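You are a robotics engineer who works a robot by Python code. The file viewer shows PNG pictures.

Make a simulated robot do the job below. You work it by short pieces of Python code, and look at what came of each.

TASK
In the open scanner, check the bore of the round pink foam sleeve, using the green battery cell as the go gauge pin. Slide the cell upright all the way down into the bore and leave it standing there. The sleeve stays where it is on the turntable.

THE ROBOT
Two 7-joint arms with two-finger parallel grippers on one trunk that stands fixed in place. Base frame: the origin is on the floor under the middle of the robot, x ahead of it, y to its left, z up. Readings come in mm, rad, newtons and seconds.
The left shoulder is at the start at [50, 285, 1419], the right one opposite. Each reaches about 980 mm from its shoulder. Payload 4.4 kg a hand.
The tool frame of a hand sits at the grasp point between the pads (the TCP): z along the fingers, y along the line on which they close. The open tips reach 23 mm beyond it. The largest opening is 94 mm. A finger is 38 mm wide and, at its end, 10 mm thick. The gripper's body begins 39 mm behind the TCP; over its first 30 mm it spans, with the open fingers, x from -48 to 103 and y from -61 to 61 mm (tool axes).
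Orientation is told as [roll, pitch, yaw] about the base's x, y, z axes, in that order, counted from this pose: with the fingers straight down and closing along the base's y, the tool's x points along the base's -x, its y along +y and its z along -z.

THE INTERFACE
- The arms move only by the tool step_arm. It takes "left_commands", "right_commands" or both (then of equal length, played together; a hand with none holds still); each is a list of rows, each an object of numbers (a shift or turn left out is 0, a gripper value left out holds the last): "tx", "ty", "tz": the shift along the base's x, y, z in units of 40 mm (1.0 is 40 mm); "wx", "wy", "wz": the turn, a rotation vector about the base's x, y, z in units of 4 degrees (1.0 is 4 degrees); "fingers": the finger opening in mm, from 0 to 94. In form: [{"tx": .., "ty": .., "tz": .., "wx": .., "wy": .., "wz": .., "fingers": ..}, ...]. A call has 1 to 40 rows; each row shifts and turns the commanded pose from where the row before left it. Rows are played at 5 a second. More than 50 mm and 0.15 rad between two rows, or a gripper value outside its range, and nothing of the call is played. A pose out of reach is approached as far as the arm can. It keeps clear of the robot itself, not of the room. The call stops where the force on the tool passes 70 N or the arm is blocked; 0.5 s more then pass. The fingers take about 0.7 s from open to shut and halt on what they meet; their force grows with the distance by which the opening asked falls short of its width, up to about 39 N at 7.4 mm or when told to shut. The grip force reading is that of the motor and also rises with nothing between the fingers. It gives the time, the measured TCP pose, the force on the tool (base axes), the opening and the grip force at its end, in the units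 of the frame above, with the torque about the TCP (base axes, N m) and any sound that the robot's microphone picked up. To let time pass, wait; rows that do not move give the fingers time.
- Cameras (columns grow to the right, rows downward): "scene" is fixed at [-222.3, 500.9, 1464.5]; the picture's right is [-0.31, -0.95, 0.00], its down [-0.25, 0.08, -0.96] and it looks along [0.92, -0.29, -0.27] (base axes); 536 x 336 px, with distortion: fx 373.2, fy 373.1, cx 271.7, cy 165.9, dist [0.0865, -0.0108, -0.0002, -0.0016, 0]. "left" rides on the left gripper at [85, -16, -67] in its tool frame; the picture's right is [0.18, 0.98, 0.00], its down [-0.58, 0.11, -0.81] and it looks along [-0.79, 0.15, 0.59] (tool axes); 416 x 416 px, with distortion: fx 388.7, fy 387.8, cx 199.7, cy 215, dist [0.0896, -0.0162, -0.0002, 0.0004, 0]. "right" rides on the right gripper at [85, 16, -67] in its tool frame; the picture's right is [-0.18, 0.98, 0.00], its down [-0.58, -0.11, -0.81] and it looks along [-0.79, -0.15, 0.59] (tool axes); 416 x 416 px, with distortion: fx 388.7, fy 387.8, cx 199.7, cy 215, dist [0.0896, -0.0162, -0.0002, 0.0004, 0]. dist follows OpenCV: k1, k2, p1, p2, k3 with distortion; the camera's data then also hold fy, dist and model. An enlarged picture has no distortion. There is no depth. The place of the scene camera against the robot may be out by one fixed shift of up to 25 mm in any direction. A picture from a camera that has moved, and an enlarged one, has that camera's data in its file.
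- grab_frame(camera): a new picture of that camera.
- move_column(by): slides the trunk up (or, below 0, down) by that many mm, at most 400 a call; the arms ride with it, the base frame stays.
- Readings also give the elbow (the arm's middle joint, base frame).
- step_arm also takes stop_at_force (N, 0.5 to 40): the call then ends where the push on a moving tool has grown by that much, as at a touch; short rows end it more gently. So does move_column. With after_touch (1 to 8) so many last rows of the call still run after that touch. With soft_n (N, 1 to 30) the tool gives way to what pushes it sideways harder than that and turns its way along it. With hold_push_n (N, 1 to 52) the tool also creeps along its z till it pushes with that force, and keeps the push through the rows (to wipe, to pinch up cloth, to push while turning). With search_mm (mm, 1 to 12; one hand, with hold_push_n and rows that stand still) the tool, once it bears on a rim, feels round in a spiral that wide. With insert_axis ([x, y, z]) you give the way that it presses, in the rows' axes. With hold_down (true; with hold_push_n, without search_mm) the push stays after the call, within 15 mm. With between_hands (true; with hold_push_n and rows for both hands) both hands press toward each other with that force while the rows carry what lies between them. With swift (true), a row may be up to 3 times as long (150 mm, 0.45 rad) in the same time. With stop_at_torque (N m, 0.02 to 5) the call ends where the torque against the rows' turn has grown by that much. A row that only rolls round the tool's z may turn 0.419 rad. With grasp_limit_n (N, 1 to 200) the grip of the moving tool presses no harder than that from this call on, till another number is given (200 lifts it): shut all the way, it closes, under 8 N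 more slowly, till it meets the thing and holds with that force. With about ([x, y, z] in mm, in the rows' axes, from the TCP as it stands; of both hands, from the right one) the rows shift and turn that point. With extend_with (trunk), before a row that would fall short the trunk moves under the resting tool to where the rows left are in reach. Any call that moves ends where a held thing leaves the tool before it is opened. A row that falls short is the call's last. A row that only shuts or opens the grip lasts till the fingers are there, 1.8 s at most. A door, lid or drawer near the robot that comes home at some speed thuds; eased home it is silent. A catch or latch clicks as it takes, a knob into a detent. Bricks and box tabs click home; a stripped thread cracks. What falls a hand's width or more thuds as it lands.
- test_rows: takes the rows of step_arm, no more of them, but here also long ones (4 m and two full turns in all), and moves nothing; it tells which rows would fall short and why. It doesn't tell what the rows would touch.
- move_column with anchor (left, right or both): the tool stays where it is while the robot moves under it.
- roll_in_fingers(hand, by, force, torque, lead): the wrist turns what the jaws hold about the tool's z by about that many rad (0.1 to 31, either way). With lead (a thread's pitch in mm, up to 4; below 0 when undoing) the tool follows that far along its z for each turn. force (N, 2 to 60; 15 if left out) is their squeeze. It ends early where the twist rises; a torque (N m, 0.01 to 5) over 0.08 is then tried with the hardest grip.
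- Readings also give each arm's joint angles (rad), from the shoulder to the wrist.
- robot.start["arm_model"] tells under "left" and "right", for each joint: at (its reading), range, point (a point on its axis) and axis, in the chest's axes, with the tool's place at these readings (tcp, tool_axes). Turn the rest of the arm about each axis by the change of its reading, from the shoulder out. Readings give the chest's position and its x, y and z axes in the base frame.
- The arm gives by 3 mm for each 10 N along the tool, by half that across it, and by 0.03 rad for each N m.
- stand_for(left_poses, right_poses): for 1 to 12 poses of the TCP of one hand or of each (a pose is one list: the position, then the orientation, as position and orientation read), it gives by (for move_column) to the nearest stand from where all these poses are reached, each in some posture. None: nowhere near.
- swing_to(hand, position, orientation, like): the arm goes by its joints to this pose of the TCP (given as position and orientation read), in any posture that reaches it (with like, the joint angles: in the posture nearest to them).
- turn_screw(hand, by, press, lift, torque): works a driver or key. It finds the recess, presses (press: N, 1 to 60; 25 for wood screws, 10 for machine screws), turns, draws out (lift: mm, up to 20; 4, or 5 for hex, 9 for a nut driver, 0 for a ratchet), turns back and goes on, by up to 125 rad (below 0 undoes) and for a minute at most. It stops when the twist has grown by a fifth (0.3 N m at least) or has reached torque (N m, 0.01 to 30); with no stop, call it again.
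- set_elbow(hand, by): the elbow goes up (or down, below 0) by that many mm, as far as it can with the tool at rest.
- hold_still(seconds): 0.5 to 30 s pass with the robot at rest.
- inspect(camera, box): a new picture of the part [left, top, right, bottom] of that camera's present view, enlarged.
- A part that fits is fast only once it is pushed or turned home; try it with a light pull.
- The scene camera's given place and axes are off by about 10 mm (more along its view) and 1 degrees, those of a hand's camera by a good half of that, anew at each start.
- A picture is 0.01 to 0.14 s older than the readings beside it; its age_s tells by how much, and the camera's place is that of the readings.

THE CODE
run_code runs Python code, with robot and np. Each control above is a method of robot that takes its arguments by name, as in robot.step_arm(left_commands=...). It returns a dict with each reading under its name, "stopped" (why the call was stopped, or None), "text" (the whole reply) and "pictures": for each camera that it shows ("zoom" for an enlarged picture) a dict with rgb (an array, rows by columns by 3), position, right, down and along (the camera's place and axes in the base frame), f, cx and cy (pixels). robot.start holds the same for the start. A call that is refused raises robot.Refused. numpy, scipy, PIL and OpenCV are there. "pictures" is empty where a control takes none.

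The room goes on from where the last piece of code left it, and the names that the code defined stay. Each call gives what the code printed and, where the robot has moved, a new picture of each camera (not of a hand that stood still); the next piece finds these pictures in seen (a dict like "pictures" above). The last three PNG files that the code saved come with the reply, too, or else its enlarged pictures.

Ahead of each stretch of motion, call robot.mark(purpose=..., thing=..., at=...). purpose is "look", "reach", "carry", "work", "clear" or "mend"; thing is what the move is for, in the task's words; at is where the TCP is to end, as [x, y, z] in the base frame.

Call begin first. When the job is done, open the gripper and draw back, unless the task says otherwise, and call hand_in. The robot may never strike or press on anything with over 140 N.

Request:
begin()

```text
The code runs in /workdir/runs/start0.
t: 0.0
left_position: [304.8, 410.6, 1467.6]
left_orientation: [-0.002, -0.002, 0.001]
left_contact_force: [-0.7, 0.3, 0.4]
left_torque: [-0.02, 0.03, -0.01]
left_opening: 94.1
left_finger_force: 0.1
left_joint angles: [0.323, 1.843, 0.253, 2.351, -0.963, 1.772, -2.306]
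left_elbow: [28.6, 688.1, 1537.4]
right_position: [427.2, 65.7, 1526.3]
right_orientation: [0.0, 0.0, 0.001]
right_contact_force: [-0.1, 0.5, 0.6]
right_torque: [-0.02, 0.01, 0.0]
right_opening: 93.9
right_finger_force: 0.1
right_joint angles: [2.206, 0.159, -1.59, 1.667, 2.203, -1.593, 1.51]
right_elbow: [387.9, -332.6, 1665.4]
trunk travel left (down, up): [-499.0, 65.0]
chest position: [-1.2, -0.2, 1418.0]
chest axes: [[1.0, 0.0, 0.0], [0.0, 1.0, 0.0], [0.0, 0.0, 1.0]]
at 0 s; pictures: scene, right, left
```

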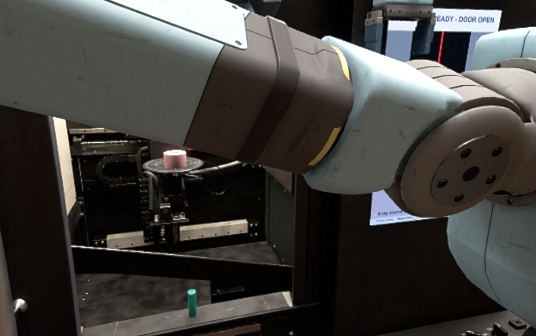

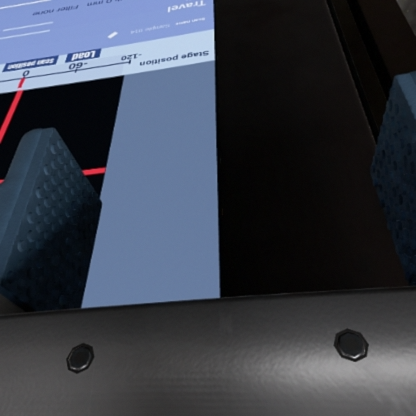

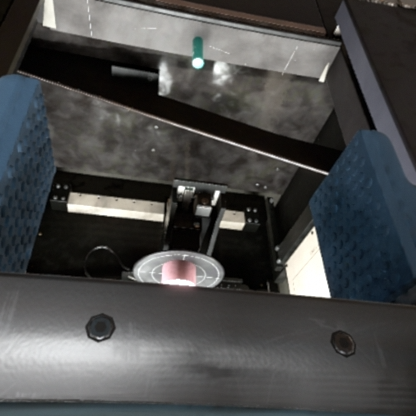

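```python
import numpy as np, cv2, json
from PIL import Image
S=robot.start
print({k:v for k,v in S.items() if k not in('pictures','text')})
for k,p in S['pictures'].items():
    print(k,{a:b for a,b in p.items() if a!='rgb'})
a=robot.inspect(camera='scene',box=[130,125,220,195])
b=robot.inspect(camera='scene',box=[150,265,240,335])
c=robot.inspect(camera='scene',box=[0,80,340,336])
print(a['text'])
print({x:y for x,y in a['pictures']['zoom'].items() if x!='rgb'}, a['pictures']['zoom']['rgb'].shape)
```

```text
{'stopped': None, 't': 0.0, 'left_position': [304.8, 410.6, 1467.6], 'left_orientation': [-0.002, -0.002, 0.001], 'left_contact_force': [-0.7, 0.3, 0.4], 'left_torque': [-0.02, 0.03, -0.01], 'left_opening': 94.1, 'left_finger_force': 0.1, 'left_joint angles': [0.323, 1.843, 0.253, 2.351, -0.963, 1.772, -2.306], 'left_elbow': [28.6, 688.1, 1537.4], 'right_position': [427.2, 65.7, 1526.3], 'right_orientation': [0.0, 0.0, 0.001], 'right_contact_force': [-0.1, 0.5, 0.6], 'right_torque': [-0.02, 0.01, 0.0], 'right_opening': 93.9, 'right_finger_force': 0.1, 'right_joint angles': [2.206, 0.159, -1.59, 1.667, 2.203, -1.593, 1.51], 'right_elbow': [387.9, -332.6, 1665.4], 'trunk travel left (down, up)': [-499.0, 65.0], 'chest position': [-1.2, -0.2, 1418.0], 'chest axes': [[1.0, 0.0, 0.0], [0.0, 1.0, 0.0], [0.0, 0.0, 1.0]], 'arm_model': {'left': {'at': [0.32341, 1.84377, 0.25272, 2.35131, -0.96395, 1.77238, -2.30645], 'range': [[-1.15192, 2.96706], [-0.40143, 2.56563], [-2.56563, 2.56563], [0.03491, 2.51327], [-2.86234, 2.86234], [-2.00713, 2.00713], [-3.00197, 3.00197]], 'point': [[50.0, 209.4, 0.0], [50.0, 285.0, 0.0], [39.2, 406.3, 32.2], [30.8, 688.1, 118.1], [125.7, 608.0, 155.0], [304.8, 410.6, 209.7], [304.8, 410.6, 154.7]], 'axis': [[0.0, -1.0, 0.0], [0.9481, 0.0,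 0.3179], [0.0857, -0.963, -0.2556], [0.5335, 0.261, -0.8045], [-0.6582, 0.7255, -0.2011], [0.7405, 0.672, 0.0003], [-0.0009, 0.0005, 1.0]], 'slides': [False, False, False, False, False, False, False], 'tcp': [304.9, 410.6, 47.7], 'tool_axes': [[-1.0, -0.0013, -0.0009], [-0.0013, 1.0, -0.0005], [0.0009, -0.0005, -1.0]]}, 'right': {'at': [2.2054, 0.15882, -1.58912, 1.66661, 2.20226, -1.59331, 1.50936], 'range': [[-1.15192, 2.96706], [-0.40143, 2.56563], [-2.56563, 2.56563], [0.03491, 2.51327], [-2.86234, 2.86234], [-2.00713, 2.00713], [-3.00197, 3.00197]], 'point': [[50.0, -209.4, 0.0], [50.0, -285.0, 0.0], [150.2, -304.9, 73.8], [386.7, -331.7, 247.4], [410.7, -205.2, 262.1], [427.5, 66.2, 268.3], [427.5, 66.2, 213.3]], 'axis': [[0.0, -1.0, 0.0], [0.5928, 0.0, -0.8053], [0.7952, -0.1582, 0.5854], [-0.5904, 0.0181, 0.8069], [0.0615, 0.9978, 0.0226], [0.9981, -0.0616, 0.0001], [0.0001, 0.0001, -1.0]], 'slides': [False, False, False, False, False, False, False], 'tcp': [427.5, 66.2, 106.3], 'tool_axes': [[-1.0, 0.0002, -0.0001], [0.0002, 1.0, 0.0001], [0.0001, 0.0001, -1.0]]}}}
scene {'position': array([-222.3,  500.9, 1464.5]), 'right': array([-0.3051, -0.9523,  0.    ]), 'down': array([-0.2533,  0.0811, -0.964 ]), 'along': array([ 0.918 , -0.2941, -0.266 ]), 'f': 373.2, 'cx': 271.7, 'cy': 165.9, 'fy': 373.1, 'dist': array([ 0.0865, -0.0108, -0.0002, -0.0016,  0.    ]), 'model': 'radial', 'age_s': 0.098}
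right {'position': array([ 340.8,   83.6, 1592.5]), 'right': array([1.856e-01, 9.827e-01, 9.000e-04]), 'down': array([ 0.5811, -0.1104,  0.8063]), 'along': array([ 0.7924, -0.1492, -0.5915]), 'f': 388.7, 'cx': 199.7, 'cy': 215.0, 'fy': 387.8, 'dist': array([ 0.0896, -0.0162, -0.0002,  0.0004,  0.    ]), 'model': 'radial', 'age_s': 0.017}
left {'position': array([ 219.4,  394.4, 1536.4]), 'right': array([-1.860e-01,  9.826e-01, -6.000e-04]), 'down': array([0.5802, 0.1104, 0.807 ]), 'along': array([ 0.7929,  0.1498, -0.5906]), 'f': 388.7, 'cx': 199.7, 'cy': 215.0, 'fy': 387.8, 'dist': array([ 0.0896, -0.0162, -0.0002,  0.0004,  0.    ]), 'model': 'radial', 'age_s': 0.035}
4.75 times; it has an f, cx and cy of its own
{'position': array([-222.3,  500.9, 1464.5]), 'right': array([-0.3051, -0.9523,  0.    ]), 'down': array([-0.2533,  0.0811, -0.964 ]), 'along': array([ 0.918 , -0.2941, -0.266 ]), 'f': 1773.9, 'cx': 722.5, 'cy': 193.6, 'age_s': 0.098} (332, 536, 3)
at 0 s; pictures: 002_zoom.png, 003_zoom.png, 004_zoom.png
```

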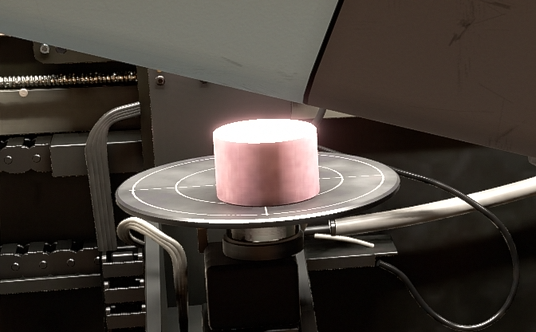

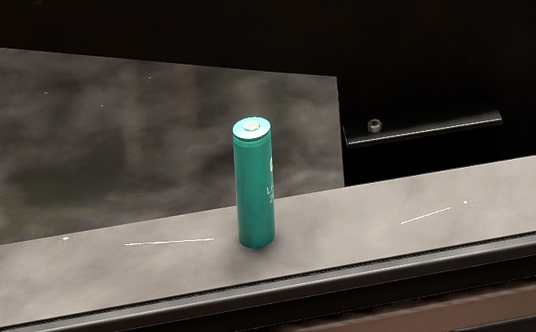

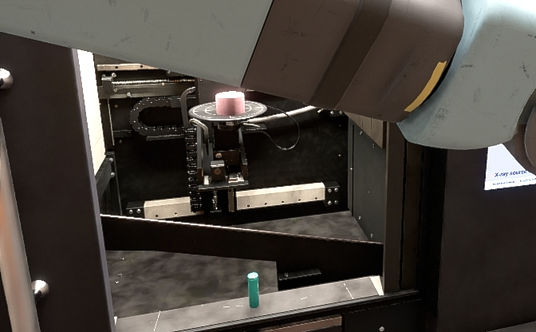

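```python
Z={}
Z['s_sleeve']=a['pictures']['zoom'];Z['s_cell']=b['pictures']['zoom'];Z['s_all']=c['pictures']['zoom']
Z['l_cell']=robot.inspect(camera='left',box=[163,20,233,90])['pictures']['zoom']
Z['l_sleeve']=robot.inspect(camera='left',box=[128,215,228,315])['pictures']['zoom']
Z['l_all']=robot.inspect(camera='left',box=[0,0,416,416])['pictures']['zoom']
for k in Z: print(k,{x:y for x,y in Z[k].items() if x!='rgb'},Z[k]['rgb'].shape)
```

```text
s_sleeve {'position': array([-222.3,  500.9, 1464.5]), 'right': array([-0.3051, -0.9523,  0.    ]), 'down': array([-0.2533,  0.0811, -0.964 ]), 'along': array([ 0.918 , -0.2941, -0.266 ]), 'f': 1773.9, 'cx': 722.5, 'cy': 193.6, 'age_s': 0.098} (332, 536, 3)
s_cell {'position': array([-222.3,  500.9, 1464.5]), 'right': array([-0.3051, -0.9523,  0.    ]), 'down': array([-0.2533,  0.0811, -0.964 ]), 'along': array([ 0.918 , -0.2941, -0.266 ]), 'f': 1803.1, 'cx': 632.3, 'cy': -471.9, 'age_s': 0.098} (332, 536, 3)
s_all {'position': array([-222.3,  500.9, 1464.5]), 'right': array([-0.3051, -0.9523,  0.    ]), 'down': array([-0.2533,  0.0811, -0.964 ]), 'along': array([ 0.918 , -0.2941, -0.266 ]), 'f': 490.5, 'cx': 356.4, 'cy': 112.1, 'age_s': 0.098} (332, 536, 3)
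l_cell {'position': array([ 219.4,  394.4, 1536.4]), 'right': array([-1.860e-01,  9.826e-01, -6.000e-04]), 'down': array([0.5802, 0.1104, 0.807 ]), 'along': array([ 0.7929,  0.1498, -0.5906]), 'f': 2333.0, 'cx': 218.2, 'cy': 1154.7, 'age_s': 0.035} (416, 416, 3)
l_sleeve {'position': array([ 219.4,  394.4, 1536.4]), 'right': array([-1.860e-01,  9.826e-01, -6.000e-04]), 'down': array([0.5802, 0.1104, 0.807 ]), 'along': array([ 0.7929,  0.1498, -0.5906]), 'f': 1620.2, 'cx': 298.0, 'cy': 0.2, 'age_s': 0.035} (416, 416, 3)
l_all {'position': array([ 219.4,  394.4, 1536.4]), 'right': array([-1.860e-01,  9.826e-01, -6.000e-04]), 'down': array([0.5802, 0.1104, 0.807 ]), 'along': array([ 0.7929,  0.1498, -0.5906]), 'f': 396.9, 'cx': 200.1, 'cy': 214.5, 'age_s': 0.035} (416, 416, 3)
at 0 s; pictures: 005_zoom.png, 006_zoom.png, 007_zoom.png
```

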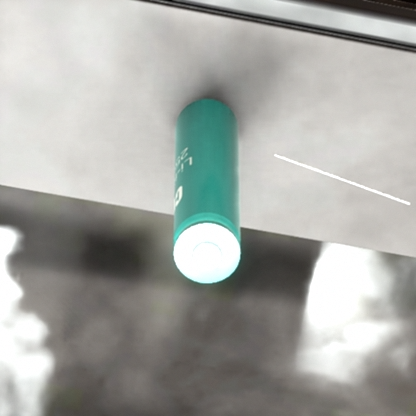

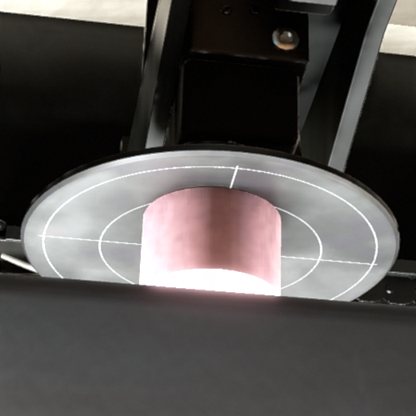

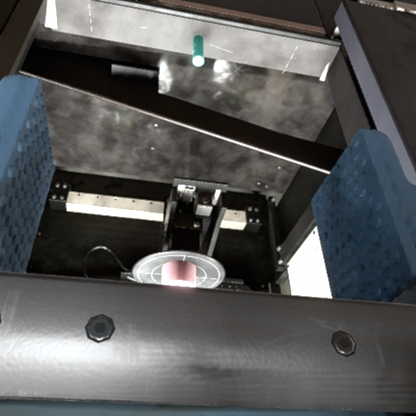

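```python
def ray(p,u,v):
    if 'dist' in p and p.get('dist') is not None:
        K=np.array([[p['f'],0,p['cx']],[0,p.get('fy',p['f']),p['cy']],[0,0,1.]])
        x,y=cv2.undistortPoints(np.array([[[u,v]]],float),K,np.array(p['dist'],float))[0,0]
    else:
        x=(u-p['cx'])/p['f'];y=(v-p['cy'])/p['f']
    d=p['right']*x+p['down']*y+p['along']
    return np.array(p['position'],float),d/np.linalg.norm(d)
def tri(*rs):
    A=np.zeros((3,3));b=np.zeros(3)
    for o,d in rs:
        M=np.eye(3)-np.outer(d,d);A+=M;b+=M@o
    X=np.linalg.solve(A,b)
    return X.round(1),[round(float(np.linalg.norm(np.cross(X-o,d))),1) for o,d in rs]
def onz(r,z):
    o,d=r;return (o+d*(z-o[2])/d[2]).round(1)
def onx(r,x):
    o,d=r;return (o+d*(x-o[0])/d[0]).round(1)
def proj(p,X):
    d=np.array(X,float)-p['position'];c=np.array([d@p['right'],d@p['down'],d@p['along']])
    x,y=c[0]/c[2],c[1]/c[2]
    if p.get('dist') is not None:
        k1,k2,p1,p2,k3=p['dist'];r2=x*x+y*y;s=1+k1*r2+k2*r2*r2
        x,y=x*s+2*p1*x*y+p2*(r2+2*x*x),y*s+p1*(r2+2*y*y)+2*p2*x*y
    return np.array([p['cx']+p['f']*x,p['cy']+p.get('fy',p['f'])*y])
print('cell top',tri(ray(Z['s_cell'],251.5,127.5),ray(Z['l_cell'],207,254)))
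print('cell bot',tri(ray(Z['s_cell'],257,238),ray(Z['l_cell'],206,123)))
print('table centre',tri(ray(Z['s_sleeve'],258,184),ray(Z['l_sleeve'],209,250)))
print('sleeve base centre',tri(ray(Z['s_sleeve'],268,192),ray(Z['l_sleeve'],212,218)))
P0=S['pictures']
for k in P0: Image.fromarray(P0[k]['rgb']).resize((P0[k]['rgb'].shape[1]*2,P0[k]['rgb'].shape[0]*2),Image.LANCZOS).point(lambda v:255*(v/255)**0.55).save(f'{k}0.png')
```

```text
cell top (array([594.1, 451.7, 936.1]), [11.3, 11.3])
cell bot (array([592.2, 451.7, 872.3]), [10.2, 10.2])
table centre (array([ 865.8,  464.1, 1189.3]), [15.0, 15.0])
sleeve base centre (array([ 829.7,  460.4, 1193.1]), [14.8, 14.8])
at 0 s; pictures: scene0.png, right0.png, left0.png
```

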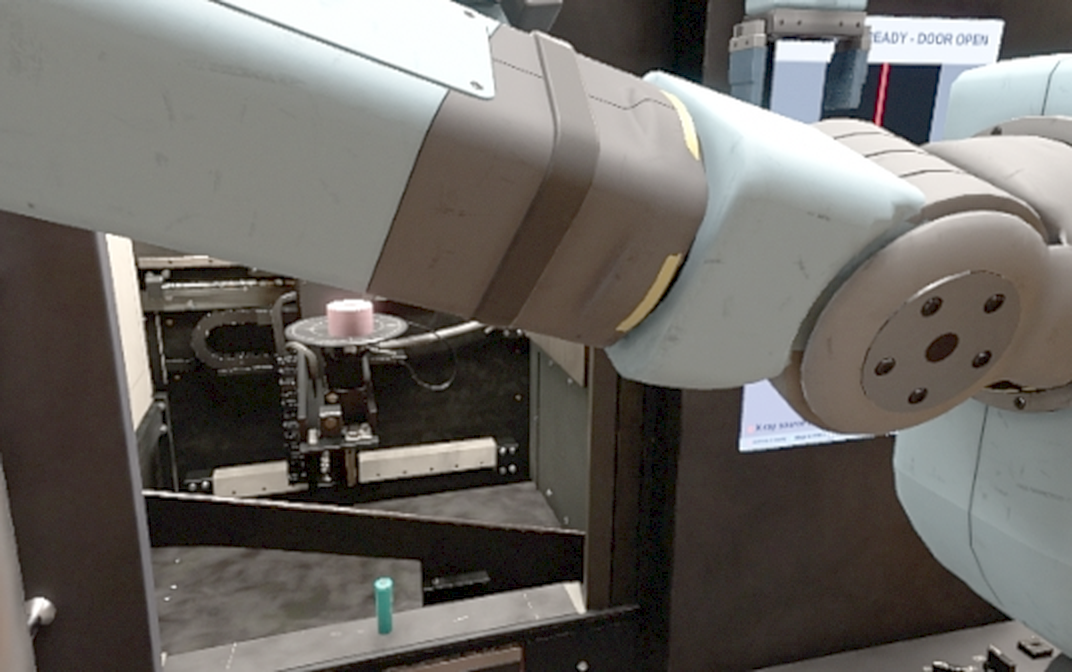

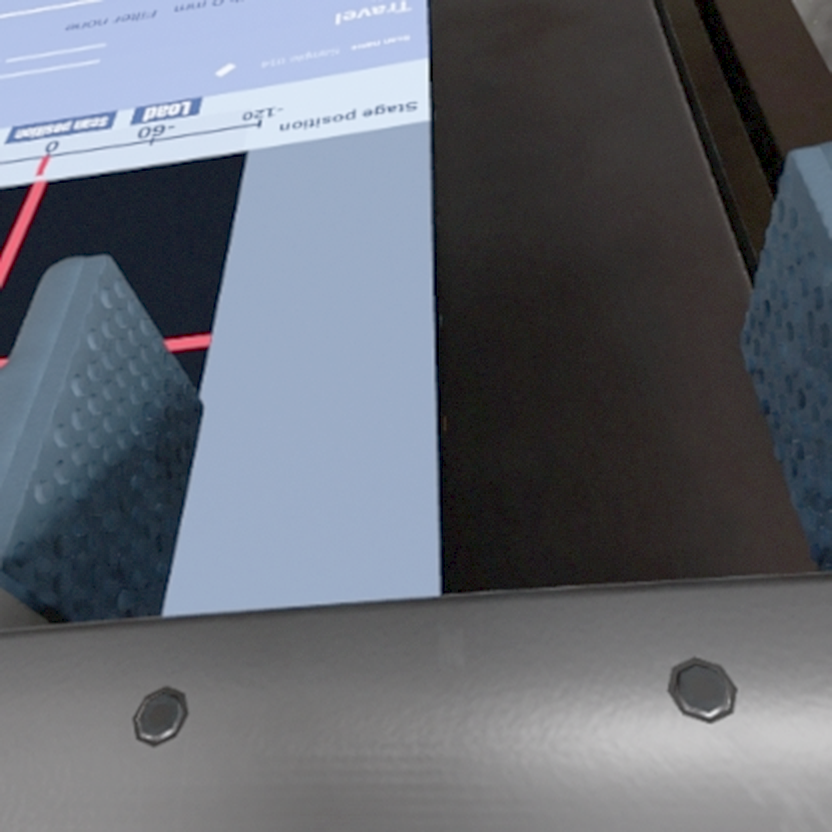

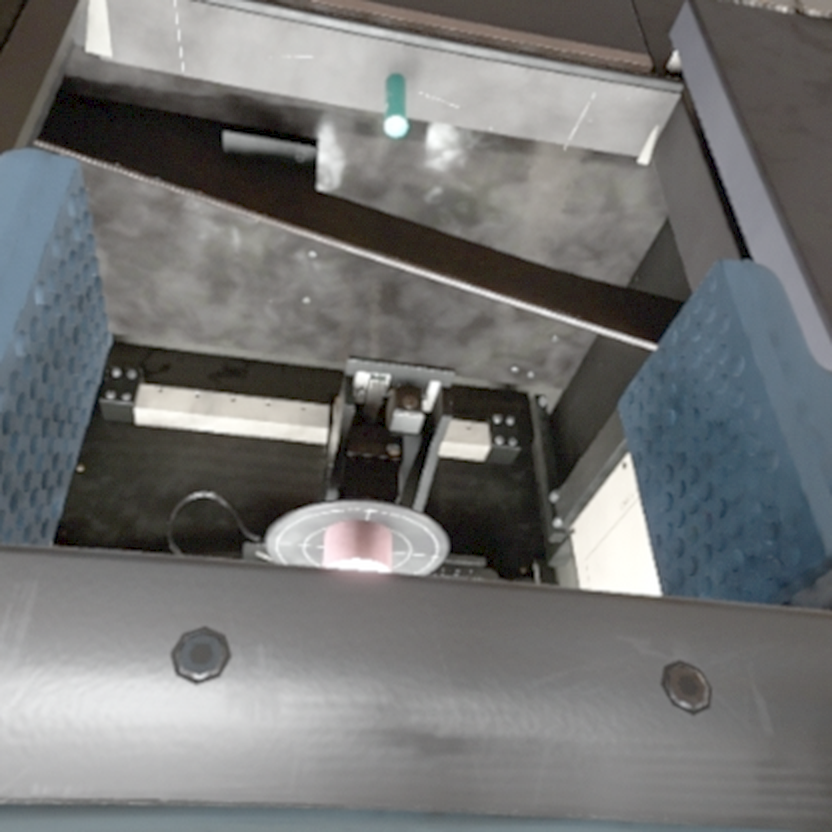

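```python
L=P0['left'];Sc=P0['scene']
for n,(u,v) in dict(backR=(72,52),frontL=(682,92),backL=(655,165),frontMid=(200,2),door_bottom=(668,45),door_b2=(690,0)).items():
    print(n,onz(ray(L,u/2,v/2),880))
for n,(u,v) in dict(backR=(580,582),frontR=(588,612),backL=(162,656),cell=(385,630),jambR2=(640,604)).items():
    print(n,onz(ray(Sc,u/2,v/2),880))
print('diag R',ray(L,20,72),ray(Sc,291,267))
def sv(p,name,g=0.55,s=2):
    im=Image.fromarray(p['rgb']);im.resize((im.width*s,im.height*s),Image.LANCZOS).point(lambda v:255*(v/255)**g).save(name)
sv(robot.inspect(camera='scene',box=[220,0,420,120])['pictures']['zoom'],'a.png')
sv(Z['s_all'],'b.png')
sv(robot.inspect(camera='scene',box=[150,140,200,172])['pictures']['zoom'],'c.png',g=2.5)
```

```text
backR [621.5 189.4 880. ]
frontL [557.4 711.4 880. ]
backL [629.7 721.9 880. ]
frontMid [558.4 295.4 880. ]
door_bottom [521.4 679.9 880. ]
door_b2 [485.7 680.2 880. ]
backR [594.2 188.3 880. ]
frontR [532.8 200.7 880. ]
backL [616.4 683.2 880. ]
cell [577.3 443.  880. ]
jambR2 [528.  132.3 880. ]
diag R (array([ 219.4,  394.4, 1536.4]), array([ 0.57937073, -0.2877243 , -0.76259051])) (array([-222.3,  500.9, 1464.5]), array([ 0.80436901, -0.30987864, -0.50691786]))
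at 0 s; pictures: a.png, b.png, c.png
```

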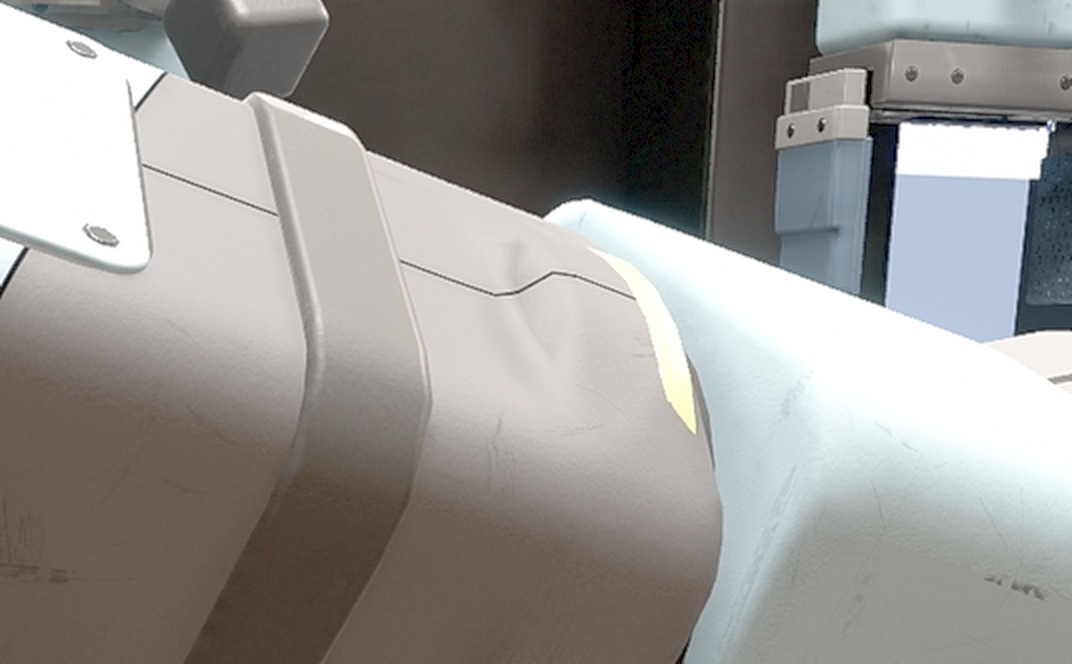

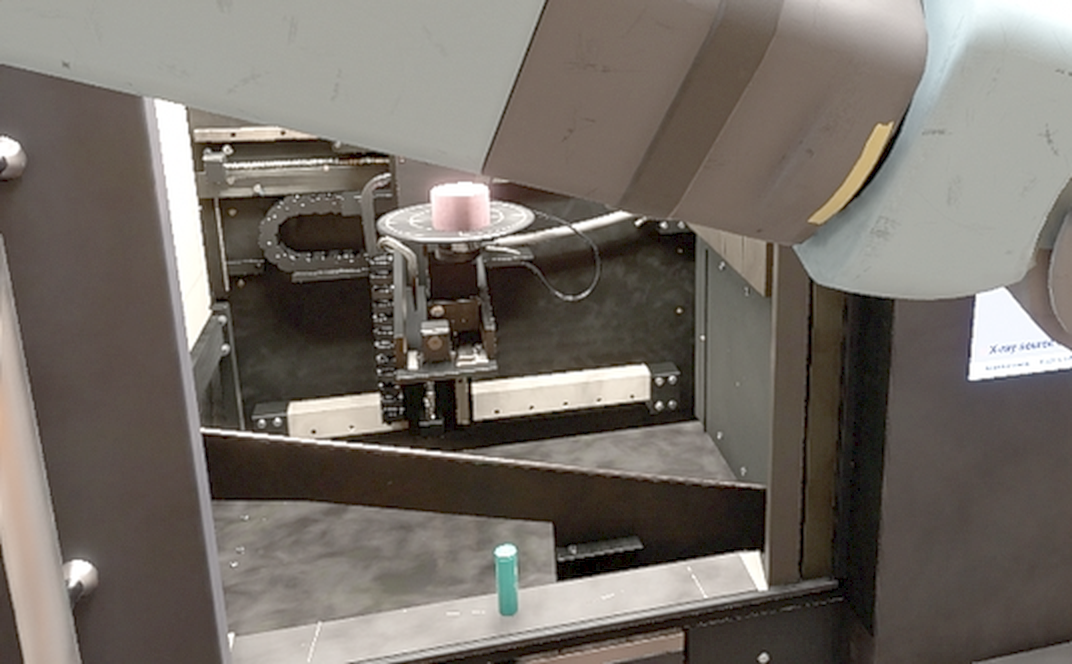

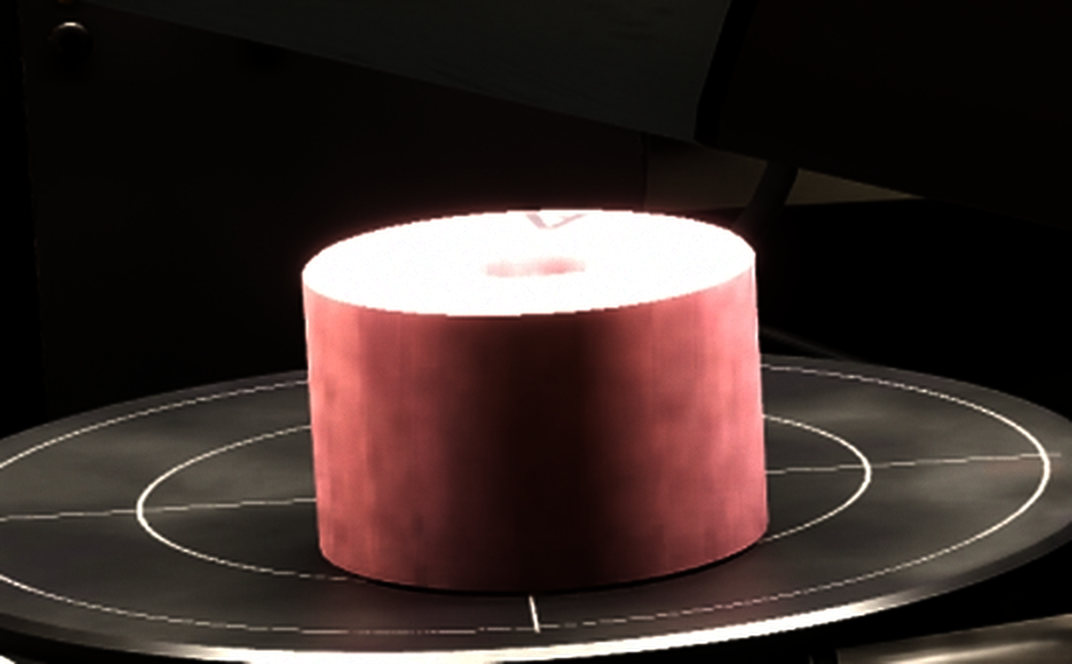

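```python
from scipy.spatial.transform import Rotation as Rot, Slerp
from scipy.optimize import least_squares
R0=np.diag([-1.,1,-1])
def Rof(o): return Rot.from_euler('xyz',o).as_matrix()@R0
def oof(R): return Rot.from_matrix(R@R0.T).as_euler('xyz')
Rt=Rof(S['left_orientation']);pt=np.array(S['left_position'])
def toolray(p,u,v,R,t):
    o,d=ray(p,u,v);return R.T@(o-t),R.T@d
for (u,v,y) in [(725,265,47),(620,405,47),(660,590,47),(822,570,47),(770,420,47),(80,160,-47),(112,335,-47),(55,540,-47),(0,400,-47)]:
    o,d=toolray(L,u/2,v/2,Rt,pt);print((u,v),(o+d*(y-o[1])/d[1]).round(1))
print('cam in tool',Rt.T@(L['position']-pt),Rt.T@L['right'],Rt.T@L['down'],Rt.T@L['along'])
M=S['arm_model']['left']
def fk(q,chest=np.array([-1.2,-0.2,1418.])):
    R=np.eye(3);t=np.zeros(3);pts=[]
    for i in range(7):
        p=np.array(M['point'][i]);a=np.array(M['axis'][i]);a=a/np.linalg.norm(a)
        pts.append(R@p+t+chest)
        Ri=Rot.from_rotvec(a*(q[i]-M['at'][i])).as_matrix()
        t=t+R@(p-Ri@p);R=R@Ri
    return R@np.array(M['tcp'])+t+chest,R@np.array(M['tool_axes']).T,np.array(pts)
lo,hi=np.array(M['range']).T
def ik(p,R,q0,chest=np.array([-1.2,-0.2,1418.]),w=0.5):
    def f(q):
        a,b,_=fk(q,chest);return np.r_[a-p,300*Rot.from_matrix(b@R.T).as_rotvec(),w*(q-q0)]
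    r=least_squares(f,np.clip(q0,lo+1e-3,hi-1e-3),bounds=(lo,hi));return r.x,np.linalg.norm(r.fun[:6])
def Rhand(pitch,yaw):
    p=np.radians(pitch);z=np.array([np.cos(p),0,-np.sin(p)]);x=np.array([np.sin(p),0,np.cos(p)])
    return Rot.from_euler('z',yaw,degrees=True).as_matrix()@np.c_[x,np.cross(z,x),z]
q0=np.array(M['at'])
rng=np.random.default_rng(0)
np.set_printoptions(suppress=True,precision=3,linewidth=160)
for P in ([590,458,935],[840,470,1295]):
  for k in range(7):
    qq=q0.copy() if k==0 else rng.uniform(lo,hi)
    q,e=ik(np.array(P),Rhand(25,0),qq)
    if e<2: print(P,q.round(2),fk(q)[2][3].round())
```

```text
(725, 265) [14.6 47.  21.4]
(620, 405) [-22.4  47.   23.2]
(660, 590) [-22.7  47.  -14.6]
(822, 570) [ 12.2  47.  -27.7]
(770, 420) [12.7 47.  -6.4]
(80, 160) [ 12.2 -47.   25.8]
(112, 335) [-24.1 -47.   26.7]
(55, 540) [-26.3 -47.  -12.7]
(0, 400) [  9.1 -47.  -13.9]
cam in tool [ 85.27838656 -16.25250098 -68.9383275 ] [ 0.18501814  0.982784   -0.00173561] [-0.58192295  0.10820785 -0.80605579] [-0.79186662  0.1501911   0.59188572]
[590, 458, 935] [ 0.14 -0.18  0.65  1.61 -2.49  0.78 -1.02] [ 121.  220. 1009.]
[590, 458, 935] [-0.06  0.34  0.08  1.61  0.47 -0.44  3.  ] [  44.  428. 1023.]
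[590, 458, 935] [-0.06  0.34  0.08  1.61 -2.67  0.44 -0.14] [  44.  428. 1023.]
[590, 458, 935] [ 0.14 -0.19  0.67  1.61 -2.49  0.79 -1.04] [ 124.  216. 1010.]
[840, 470, 1295] [ 0.82  0.29  0.08  1.32 -2.79  1.04 -0.17] [ 356.  406. 1157.]
[840, 470, 1295] [ 0.98  0.75 -0.67  1.32  0.65 -0.79 -2.75] [ 319.  562. 1254.]
[840, 470, 1295] [ 1.65 -0.34  1.83  1.32  2.62  0.93 -1.51] [ 450.  162. 1443.]
[840, 470, 1295] [ 1.25  0.89 -1.18  1.32 -2.4   0.63  0.67] [ 315.  600. 1336.]
[840, 470, 1295] [ 1.51  0.92 -1.61  1.32 -2.38  0.51  0.91] [ 319.  607. 1401.]
at 0 s; pictures: none, as the robot has not moved
```

```python
def ease(n,a=0.2):
    t=(np.arange(n)+0.5)/n;v=np.minimum(1,np.minimum(t,1-t)/a);return np.cumsum(v)/v.sum()
def rows_from(poses,p,R,fing=None):
    rows=[]
    for i,(pp,RR) in enumerate(poses):
        d=(pp-p)/40;w=np.degrees(Rot.from_matrix(RR@R.T).as_rotvec())/4
        r=dict(tx=d[0],ty=d[1],tz=d[2],wx=w[0],wy=w[1],wz=w[2]);r={k:float(v) for k,v in r.items()}
        if fing is not None and fing[i] is not None: r['fingers']=float(fing[i])
        rows.append(r);p,R=pp,RR
    return rows
def Rz(a): return Rot.from_euler('z',a,degrees=True).as_matrix()
def Ry(a): return Rot.from_euler('y',a,degrees=True).as_matrix()
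PITCH,YAW=25,15
p1=np.array([490,430,1070.])
for sg in (1,-1):
    poses=[(pt+(p1-pt)*s,Rz(YAW*s)@Ry(-(90-PITCH)*s)@R0@Rz(sg*180*s)) for s in ease(30,0.15)]
    print(np.abs(poses[-1][1]-Rhand(PITCH,YAW)).max())
    q=q0.copy()
    for i,(p,R) in enumerate(poses):
        q,e=ik(p,R,q)
        if i%4==1: print(sg,i,q.round(2),round(e,1),fk(q)[2][3].round(),fk(q)[2][5].round())
    rows=rows_from(poses,pt,R0)
    print(max(np.radians(4*np.linalg.norm([r['wx'],r['wy'],r['wz']])) for r in rows))
    more=[(np.array(x,float),Rhand(PITCH,YAW)) for x in ([585,457,940],[585,457,1100],[650,460,1300],[840,470,1310],[840,470,1255])]
    print(robot.test_rows(left_commands=rows_from(poses+more,pt,R0))['text'])
```

```text
1.1102230246251565e-16
1 1 [ 0.31  1.83  0.25  2.36 -0.99  1.76 -2.35] 0.0 [  33.  690. 1530.] [ 305.  411. 1623.]
1 5 [ 0.31  1.61  0.2   2.43 -1.28  1.77 -2.68] 0.0 [  61.  704. 1443.] [ 305.  412. 1569.]
1 9 [ 0.18  1.97 -0.06  2.51 -1.57  1.17 -3.  ] 25.3 [  39.  673. 1579.] [ 310.  391. 1493.]
1 13 [-0.11  2.44 -0.27  2.51 -2.12  0.47 -3.  ] 2.4 [ 101.  561. 1731.] [ 312.  411. 1425.]
1 17 [-0.39  2.27 -0.19  2.49 -2.75  0.72 -3.  ] 0.0 [ 169.  608. 1659.] [ 316.  406. 1346.]
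1 21 [-0.79  2.57  0.    2.39 -2.86  0.97 -3.  ] 52.1 [ 313.  514. 1652.] [ 351.  362. 1283.]
1 25 [-1.12  2.57  0.12  2.28 -2.86  1.38 -3.  ] 151.8 [ 376.  511. 1554.] [ 345.  345. 1191.]
1 29 [-1.15  2.57  0.09  2.25 -2.86  1.45 -3.  ] 204.0 [ 380.  512. 1544.] [ 343.  358. 1175.]
0.1260781801676085
left hand would fall short: row 10, 11, 12, 13, 14, 15, 16, 17, 18, 19, 20, 21, 22, 23, 24, 25, 26, 27, 28, 29, 30, 31, 32, 33, 34, 35 (row 10: joint 4, 7 at its end (1 is at the shoulder); short by 19.0 mm and 0.14 rad; another posture of the arm reaches the last pose; with extend_with the robot looks for a place from which the rows are in reach)
1.3877787807814457e-16
-1 1 [ 0.33  1.84  0.24  2.36 -0.99  1.75 -2.25] 0.0 [  30.  688. 1534.] [ 305.  411. 1623.]
-1 5 [ 0.45  1.75  0.    2.43 -1.24  1.63 -1.8 ] 0.0 [  34.  698. 1496.] [ 305.  412. 1569.]
-1 9 [ 0.5   1.79 -0.29  2.5  -1.56  1.34 -1.23] 0.0 [  24.  696. 1503.] [ 307.  412. 1499.]
-1 13 [ 0.51  1.71 -0.53  2.51 -1.98  1.19 -0.59] 2.3 [  41.  702. 1468.] [ 312.  411. 1425.]
-1 17 [ 0.44  1.6  -0.71  2.49 -2.46  1.11  0.11] 0.0 [  62.  705. 1426.] [ 316.  406. 1346.]
-1 21 [-0.24  1.13 -0.09  2.39 -2.86  1.18  0.37] 0.0 [  25.  663. 1236.] [ 326.  401. 1263.]
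-1 25 [ 0.03 -0.4   0.66  2.23 -2.86  1.09 -0.87] 17.7 [  77.  132. 1027.] [ 332.  407. 1169.]
-1 29 [ 0.   -0.4   0.62  2.15 -2.86  0.91 -0.65] 5.9 [  66.  131. 1027.] [ 346.  396. 1136.]
0.14032604317696198
left hand would fall short: row 12, 13, 14, 15, 22, 23, 24, 25, 26, 27, 28, 29, 30, 31, 32, 33 (row 12: joint 4 at its end (1 is at the shoulder); short by 8.0 mm and 0.07 rad; another posture of the arm reaches the last pose; with extend_with the robot looks for a place from which the rows are in reach)
at 0 s; pictures: scene
```

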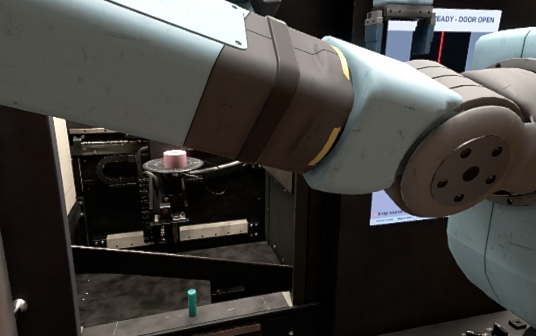

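```python
def ik_el(p,R,q0,ey,chest):
    def f(q):
        a,b,pts=fk(q,chest);return np.r_[a-p,300*Rot.from_matrix(b@R.T).as_rotvec(),0.05*(pts[3][1]-ey),0.05*(q-q0)]
    r=least_squares(f,q0);return r.x,np.linalg.norm(r.fun[:6])
for dz in (0,-150):
  ch=np.array([-1.2,-0.2,1418.+dz])
  for pi,ya in ((25,30),(35,15),(35,30),(45,20)):
    print('dz',dz,'pitch',pi,'yaw',ya)
    for P in ([520,430,1020],[590,458,940],[600,458,1150],[840,470,1295]):
        out=[]
        for ey in (450,570):
            q,e=ik_el(np.array(P,float),Rhand(pi,ya),np.array([0.3,0.6,-0.3,1.7,-2.0,0.7,0.]),ey,ch)
            out.append(str(q.round(2))+str(fk(q,ch)[2][3].round()))
        print('  ',P,*out)
```

```text
dz 0 pitch 25 yaw 30
   [520, 430, 1020] [-0.16  0.41 -0.11  1.99 -3.63  0.98  0.98][   7.  450. 1034.] [-0.04  0.77 -0.44  1.99 -3.58  1.16  1.38][  54.  570. 1109.]
   [590, 458, 940] [-0.    0.41 -0.17  1.63 -3.69  0.8   1.13][  68.  450. 1032.] [ 0.2   0.78 -0.69  1.63 -3.6   1.01  1.59][ 125.  570. 1119.]
   [600, 458, 1150] [ 0.14  0.41 -0.02  1.99 -3.39  1.18  0.68][ 121.  450. 1038.] [ 0.21  0.76 -0.32  1.99 -3.3   1.26  1.08][ 132.  570. 1120.]
   [840, 470, 1295] [ 0.88  0.42 -0.3   1.31 -3.26  1.16  0.67][ 358.  450. 1186.] [ 1.36  0.79 -1.35  1.31 -2.79  1.09  1.29][ 352.  570. 1357.]
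dz 0 pitch 35 yaw 15
   [520, 430, 1020] [-0.17  0.4   0.02  2.01 -3.15  0.94  0.51][   3.  450. 1034.] [-0.12  0.76 -0.26  2.01 -3.2   0.96  0.97][  31.  570. 1110.]
   [590, 458, 940] [-0.02  0.41 -0.05  1.67 -3.16  0.74  0.53][  62.  450. 1032.] [ 0.1   0.77 -0.48  1.67 -3.25  0.76  1.11][  98.  570. 1113.]
   [600, 458, 1150] [ 0.15  0.4   0.09  2.   -3.    1.24  0.32][ 128.  450. 1039.] [ 0.17  0.75 -0.17  2.   -2.92  1.17  0.71][ 121.  570. 1117.]
   [840, 470, 1295] [ 0.9   0.41 -0.2   1.29 -2.94  1.21  0.3 ][ 363.  450. 1192.] [ 1.21  0.79 -1.02  1.29 -2.53  1.02  0.78][ 341.  570. 1318.]
dz 0 pitch 35 yaw 30
   [520, 430, 1020] [-0.12  0.41 -0.08  2.   -3.42  1.13  0.84][  22.  450. 1032.] [-0.02  0.76 -0.39  2.   -3.35  1.22  1.24][  62.  570. 1109.]
   [590, 458, 940] [ 0.03  0.41 -0.14  1.66 -3.44  0.92  0.92][  79.  450. 1032.] [ 0.2   0.77 -0.63  1.66 -3.35  1.03  1.4 ][ 127.  570. 1119.]
   [600, 458, 1150] [ 0.19  0.4  -0.01  1.98 -3.25  1.36  0.6 ][ 143.  450. 1043.] [ 0.26  0.76 -0.3   1.98 -3.1   1.37  0.99][ 146.  570. 1125.]
   [840, 470, 1295] [ 0.94  0.42 -0.31  1.26 -3.13  1.3   0.61][ 372.  450. 1205.] [ 1.52  0.78 -1.56  1.26 -2.48  1.09  1.25][ 360.  567. 1403.]
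dz 0 pitch 45 yaw 20
   [520, 430, 1020] [-0.1   0.4   0.    2.01 -3.11  1.19  0.54][  30.  450. 1032.] [-0.04  0.76 -0.28  2.01 -3.04  1.17  0.95][  55.  570. 1109.]
   [590, 458, 940] [ 0.04  0.41 -0.07  1.67 -3.11  0.97  0.55][  84.  450. 1033.] [ 0.16  0.77 -0.5   1.67 -3.04  0.95  1.03][ 117.  570. 1117.]
   [600, 458, 1150] [ 0.23  0.4   0.06  1.97 -3.    1.47  0.38][ 158.  450. 1047.] [ 0.26  0.76 -0.21  1.97 -2.82  1.38  0.75][ 148.  570. 1126.]
   [840, 470, 1295] [ 0.98  0.42 -0.26  1.2  -2.92  1.38  0.37][ 380.  450. 1219.] [ 1.49  0.79 -1.44  1.2  -2.24  1.06  0.9 ][ 357.  570. 1394.]
dz -150 pitch 25 yaw 30
   [520, 430, 1020] [-0.02  0.4  -0.01  2.24 -3.42  1.29  0.69][ 63. 450. 882.] [ 0.03  0.76 -0.23  2.24 -3.34  1.38  1.06][ 79. 570. 960.]
   [590, 458, 940] [ 0.05  0.41 -0.05  1.93 -3.46  1.06  0.78][ 88. 450. 883.] [ 0.14  0.76 -0.37  1.93 -3.39  1.17  1.19][110. 570. 965.]
   [600, 458, 1150] [ 0.39  0.4   0.03  2.11 -3.27  1.51  0.48][215. 450. 919.] [ 0.43  0.76 -0.22  2.11 -3.1   1.52  0.85][196. 570. 996.]
   [840, 470, 1295] [ 1.11  0.42 -0.31  1.29 -3.18  1.33  0.55][ 404.  450. 1114.] [ 1.7   0.79 -1.54  1.29 -2.53  1.15  1.19][ 356.  569. 1307.]
dz -150 pitch 35 yaw 15
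   [520, 430, 1020] [ 0.    0.4   0.12  2.24 -3.01  1.34  0.37][ 69. 450. 882.] [-0.01  0.75 -0.06  2.24 -2.95  1.28  0.74][ 65. 570. 959.]
   [590, 458, 940] [ 0.06  0.4   0.07  1.95 -3.03  1.09  0.36][ 91. 450. 884.] [ 0.09  0.76 -0.21  1.95 -3.    1.04  0.79][ 96. 570. 963.]
   [600, 458, 1150] [ 0.43  0.4   0.13  2.09 -2.94  1.61  0.23][229. 450. 926.] [ 0.42  0.75 -0.09  2.09 -2.75  1.5   0.59][193. 570. 995.]
   [840, 470, 1295] [ 1.15  0.41 -0.22  1.24 -2.91  1.4   0.25][ 409.  450. 1127.] [ 1.51  0.79 -1.15  1.24 -2.34  1.15  0.7 ][ 358.  570. 1258.]
dz -150 pitch 35 yaw 30
   [520, 430, 1020] [ 0.05  0.4   0.01  2.23 -3.27  1.48  0.62][ 88. 450. 883.] [ 0.09  0.76 -0.2   2.23 -3.14  1.5   0.99][ 96. 570. 963.]
   [590, 458, 940] [ 0.1   0.41 -0.03  1.94 -3.29  1.23  0.68][107. 450. 886.] [ 0.18  0.76 -0.34  1.94 -3.17  1.26  1.08][122. 570. 968.]
   [600, 458, 1150] [ 0.46  0.4   0.03  2.08 -3.18  1.69  0.45][240. 450. 932.] [ 0.5   0.76 -0.22  2.08 -2.94  1.66  0.82][ 215.  570. 1007.]
   [840, 470, 1295] [ 1.19  0.42 -0.34  1.21 -3.07  1.47  0.52][ 414.  450. 1140.] [ 1.75  0.76 -1.57  1.21 -2.31  1.2   1.07][ 362.  560. 1323.]
dz -150 pitch 45 yaw 20
   [520, 430, 1020] [ 0.09  0.4   0.09  2.22 -3.01  1.59  0.42][104. 450. 885.] [ 0.09  0.75 -0.1   2.22 -2.85  1.51  0.78][ 98. 570. 963.]
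   [590, 458, 940] [ 0.13  0.4   0.05  1.93 -3.03  1.33  0.42][119. 450. 888.] [ 0.18  0.76 -0.25  1.93 -2.89  1.26  0.8 ][122. 570. 968.]
   [600, 458, 1150] [ 0.52  0.4   0.1   2.04 -2.97  1.82  0.29][257. 450. 942.] [ 0.53  0.75 -0.15  2.04 -2.69  1.7   0.65][ 221.  570. 1012.]
   [840, 470, 1295] [ 1.24  0.42 -0.3   1.13 -2.88  1.55  0.33][ 420.  450. 1160.] [ 1.77  0.76 -1.57  1.13 -2.03  1.18  0.79][ 361.  559. 1332.]
at 0 s; pictures: none, as the robot has not moved
```

```python
def bez(P,s):
    P=[np.array(x,float) for x in P]
    while len(P)>1: P=[a+(b-a)*s for a,b in zip(P,P[1:])]
    return P[0]
for PITCH,YAW in ((30,-15),(35,-15),(30,-22)):
    p1=np.array([505,485,1070.])
    poses=[(bez([pt,[420,460,1330],p1],s),Rz(YAW*s)@Ry(-(90-PITCH)*s)@R0@Rz(-180*s)) for s in ease(30,0.15)]
    more=[(np.array(x,float),Rhand(PITCH,YAW)) for x in ([550,470,960],[585,457,940],[585,457,1100],[650,460,1270],[840,470,1310],[840,470,1255])]
    q=q0.copy();print(PITCH,YAW)
    for i,(p,R) in enumerate(poses+more):
        q,e=ik(p,R,q)
        if i%5==4 or i>29: print(i,q.round(2),round(e,1),fk(q)[2][3].round(),fk(q)[2][5].round(),p.round())
    print(robot.test_rows(left_commands=rows_from(poses+more,pt,R0))['text'])
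```

```text
30 -15
4 [ 0.39  1.77  0.12  2.37 -1.14  1.7  -2.02] 0.0 [  35.  696. 1505.] [ 311.  421. 1597.] [ 329.  421. 1436.]
9 [ 0.59  1.82 -0.33  2.4  -1.42  1.34 -1.52] 0.0 [  10.  693. 1510.] [ 322.  442. 1526.] [ 372.  438. 1373.]
14 [ 0.58  1.83 -0.62  2.4  -1.76  0.96 -0.91] 0.0 [  11.  694. 1506.] [ 332.  464. 1440.] [ 412.  454. 1299.]
19 [ 0.57  1.73 -0.89  2.31 -2.22  0.65 -0.15] 0.0 [  32.  702. 1467.] [ 344.  487. 1338.] [ 450.  468. 1217.]
24 [ 2.01  1.58 -2.57  2.14 -2.86  0.38  0.84] 1.9 [  61.  705. 1405.] [ 360.  510. 1223.] [ 486.  479. 1125.]
29 [-0.29  1.27 -0.22  1.99 -2.85  0.29  0.88] 0.0 [  31.  684. 1289.] [ 370.  521. 1151.] [ 505.  485. 1070.]
30 [ 0.01  1.03 -0.52  1.71 -2.86  0.21  0.7 ] 0.0 [  68.  639. 1192.] [ 415.  506. 1041.] [550. 470. 960.]
31 [ 0.15  0.96 -0.64  1.6  -2.84  0.21  0.66] 0.0 [ 102.  622. 1172.] [ 450.  493. 1021.] [585. 457. 940.]
32 [ 0.24  1.21 -0.61  1.9  -2.63  0.41  0.7 ] 0.0 [ 103.  674. 1268.] [ 450.  493. 1181.] [ 585.  457. 1100.]
33 [ 0.63  1.2  -0.59  1.88 -2.16  0.72  0.37] 0.0 [ 159.  672. 1295.] [ 515.  496. 1351.] [ 650.  460. 1270.]
34 [ 1.05  0.77 -0.69  1.23 -2.04  0.83 -0.07] 0.0 [ 325.  569. 1279.] [ 705.  506. 1391.] [ 840.  470. 1310.]
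35 [ 0.98  0.77 -0.7   1.21 -2.04  0.75 -0.09] 0.0 [ 316.  567. 1257.] [ 705.  506. 1336.] [ 840.  470. 1255.]
every row is in reach
35 -15
4 [ 0.38  1.78  0.12  2.37 -1.14  1.7  -2.02] 0.0 [  34.  695. 1508.] [ 313.  421. 1597.] [ 329.  421. 1436.]
9 [ 0.56  1.81 -0.3   2.4  -1.41  1.37 -1.52] 0.0 [  15.  694. 1507.] [ 326.  442. 1528.] [ 372.  438. 1373.]
14 [ 0.54  1.81 -0.57  2.38 -1.72  1.01 -0.92] 0.0 [  17.  695. 1504.] [ 338.  464. 1443.] [ 412.  454. 1299.]
19 [ 0.51  1.72 -0.81  2.3  -2.12  0.71 -0.22] 0.0 [  38.  702. 1466.] [ 352.  486. 1344.] [ 450.  468. 1217.]
24 [ 0.46  1.57 -0.99  2.13 -2.66  0.43  0.66] 0.0 [  66.  705. 1407.] [ 367.  508. 1231.] [ 486.  479. 1125.]
29 [-0.07  1.39 -0.49  2.   -2.86  0.32  1.01] 0.0 [  60.  696. 1333.] [ 377.  519. 1163.] [ 505.  485. 1070.]
30 [ 0.15  1.11 -0.72  1.72 -2.86  0.27  0.81] 0.0 [  93.  655. 1224.] [ 422.  504. 1053.] [550. 470. 960.]
31 [ 0.28  1.03 -0.82  1.61 -2.82  0.27  0.75] 0.0 [ 124.  637. 1202.] [ 457.  491. 1033.] [585. 457. 940.]
32 [ 0.43  1.26 -0.81  1.9  -2.54  0.46  0.7 ] 0.0 [ 119.  681. 1296.] [ 457.  491. 1193.] [ 585.  457. 1100.]
33 [ 0.77  1.22 -0.74  1.87 -2.09  0.78  0.37] 0.0 [ 167.  675. 1316.] [ 522.  494. 1363.] [ 650.  460. 1270.]
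34 [ 1.13  0.79 -0.8   1.2  -1.99  0.89 -0.04] 0.0 [ 331.  574. 1301.] [ 712.  504. 1403.] [ 840.  470. 1310.]
35 [ 1.06  0.79 -0.81  1.19 -2.    0.81 -0.06] 0.0 [ 323.  572. 1279.] [ 712.  504. 1348.] [ 840.  470. 1255.]
every row is in reach
30 -22
4 [ 0.39  1.77  0.12  2.37 -1.14  1.7  -2.03] 0.0 [  35.  696. 1503.] [ 311.  422. 1597.] [ 329.  421. 1436.]
9 [ 0.6   1.82 -0.35  2.4  -1.41  1.33 -1.56] 0.0 [   8.  693. 1510.] [ 322.  444. 1526.] [ 372.  438. 1373.]
14 [ 0.59  1.83 -0.63  2.39 -1.72  0.93 -0.99] 0.0 [   8.  693. 1508.] [ 333.  469. 1440.] [ 412.  454. 1299.]
19 [ 0.57  1.74 -0.9   2.3  -2.12  0.59 -0.31] 0.0 [  29.  701. 1471.] [ 347.  496. 1338.] [ 450.  468. 1217.]
24 [ 0.58  1.59 -1.14  2.11 -2.76  0.27  0.68] 0.0 [  62.  705. 1413.] [ 364.  523. 1222.] [ 486.  479. 1125.]
29 [-0.18  1.37 -0.39  1.96 -2.83  0.14  0.89] 0.0 [  51.  695. 1326.] [ 375.  538. 1151.] [ 505.  485. 1070.]
30 [ 0.16  1.13 -0.76  1.67 -2.86  0.08  0.76] 0.0 [  94.  659. 1231.] [ 420.  523. 1041.] [550. 470. 960.]
31 [ 0.32  1.06 -0.9   1.56 -2.84  0.07  0.75] 0.0 [ 129.  643. 1212.] [ 455.  510. 1021.] [585. 457. 940.]
32 [ 0.55  1.31 -0.99  1.86 -2.53  0.24  0.67] 0.0 [ 123.  686. 1318.] [ 455.  510. 1181.] [ 585.  457. 1100.]
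33 [ 0.86  1.29 -0.9   1.84 -1.92  0.57  0.2 ] 0.0 [ 158.  684. 1341.] [ 520.  513. 1351.] [ 650.  460. 1270.]
34 [ 1.16  0.84 -0.9   1.18 -1.74  0.76 -0.25] 0.0 [ 322.  586. 1313.] [ 710.  523. 1391.] [ 840.  470. 1310.]
35 [ 1.09  0.83 -0.9   1.16 -1.73  0.68 -0.29] 0.0 [ 317.  583. 1291.] [ 710.  523. 1336.] [ 840.  470. 1255.]
every row is in reach
at 0 s; pictures: scene
```

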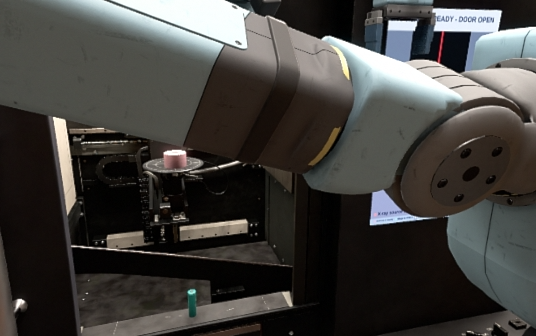

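```python
PITCH,YAW=38,-15
p1=np.array([510,482,1055.])
ss=ease(30,0.15)
poses=[(bez([pt,[420,460,1330],p1],s),Rz(YAW*s)@Ry(-(90-PITCH)*s)@R0@Rz(-180*s)) for s in ss]
rows=rows_from(poses,pt,R0,[None]*18+[56]*12)
print(robot.test_rows(left_commands=rows)['text'])
robot.mark(purpose='reach',thing='green battery cell',at=p1.tolist())
r=robot.step_arm(left_commands=rows);print(r['text'])
cmdp,cmdR=poses[-1]
```

```text
every row is in reach
t: 6.3
left_position: [509.6, 481.0, 1054.5]
left_orientation: [0.006, 0.91, 2.886]
left_contact_force: [0.0, 0.0, -0.1]
left_torque: [-0.01, -0.02, 0.03]
left_opening: 55.7
left_finger_force: 0.1
left_joint angles: [0.236, 1.407, -0.838, 1.972, -2.868, 0.339, 1.059]
left_elbow: [80.4, 696.0, 1342.3]
right_position: [427.2, 65.7, 1526.3]
right_orientation: [0.0, 0.0, 0.001]
right_contact_force: [0.5, -0.9, -0.5]
right_torque: [-0.03, 0.0, 0.04]
right_opening: 93.9
right_finger_force: 0.0
right_joint angles: [2.204, 0.159, -1.588, 1.667, 2.203, -1.593, 1.51]
right_elbow: [387.9, -332.6, 1665.4]
left joints allow a turn about the tool's z of: [4.014, -3.84]
trunk travel left (down, up): [-499.0, 65.0]
chest position: [-1.2, -0.2, 1418.2]
chest axes: [[1.0, 0.0, 0.0], [0.0, 1.0, 0.0], [0.0, 0.0, 1.0]]
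at 6 s; pictures: scene, left
```

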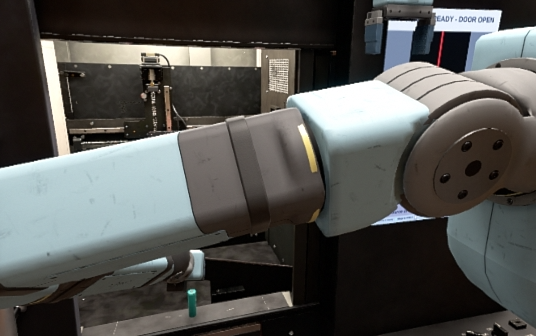

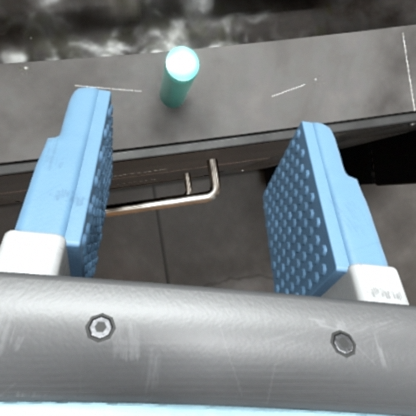

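```python
V={}
V[0]=dict(p=pt,R=Rt,pic=L)
V[1]=dict(p=np.array(r['left_position']),R=Rof(r['left_orientation']),pic=seen['left'],scene=seen['scene'])
Z['s_top']=robot.inspect(camera='scene',box=[30,0,350,200])['pictures']['zoom'];sv(Z['s_top'],'a.png')
Z['l1_cell']=robot.inspect(camera='left',box=[140,35,220,115])['pictures']['zoom'];sv(Z['l1_cell'],'b.png',g=1.3)
sv(seen['left'],'c.png',g=1)
for k in ('l1_cell',): print({x:y for x,y in Z[k].items() if x!='rgb'})
print(V[1]['R'].T@(seen['left']['position']-V[1]['p']))
for u,v in ((60,40),(290,52)):
    print([onx(ray(seen['scene'],u,v),x) for x in (530,600)])
```

```text
{'position': array([ 512.3,  497.5, 1165.4]), 'right': array([-0.143, -0.979,  0.149]), 'down': array([-0.988,  0.15 ,  0.036]), 'along': array([-0.058, -0.142, -0.988]), 'f': 2035.4, 'cx': 310.2, 'cy': 932.3, 'age_s': 0.03}
[ 86.599 -16.231 -69.394]
[array([ 530. ,  630.2, 1495.5]), array([ 600. ,  642.3, 1498.4])]
[array([ 530. ,  220.6, 1484.4]), array([ 600. ,  194.5, 1486.3])]
at 6 s; pictures: a.png, b.png, c.png
```

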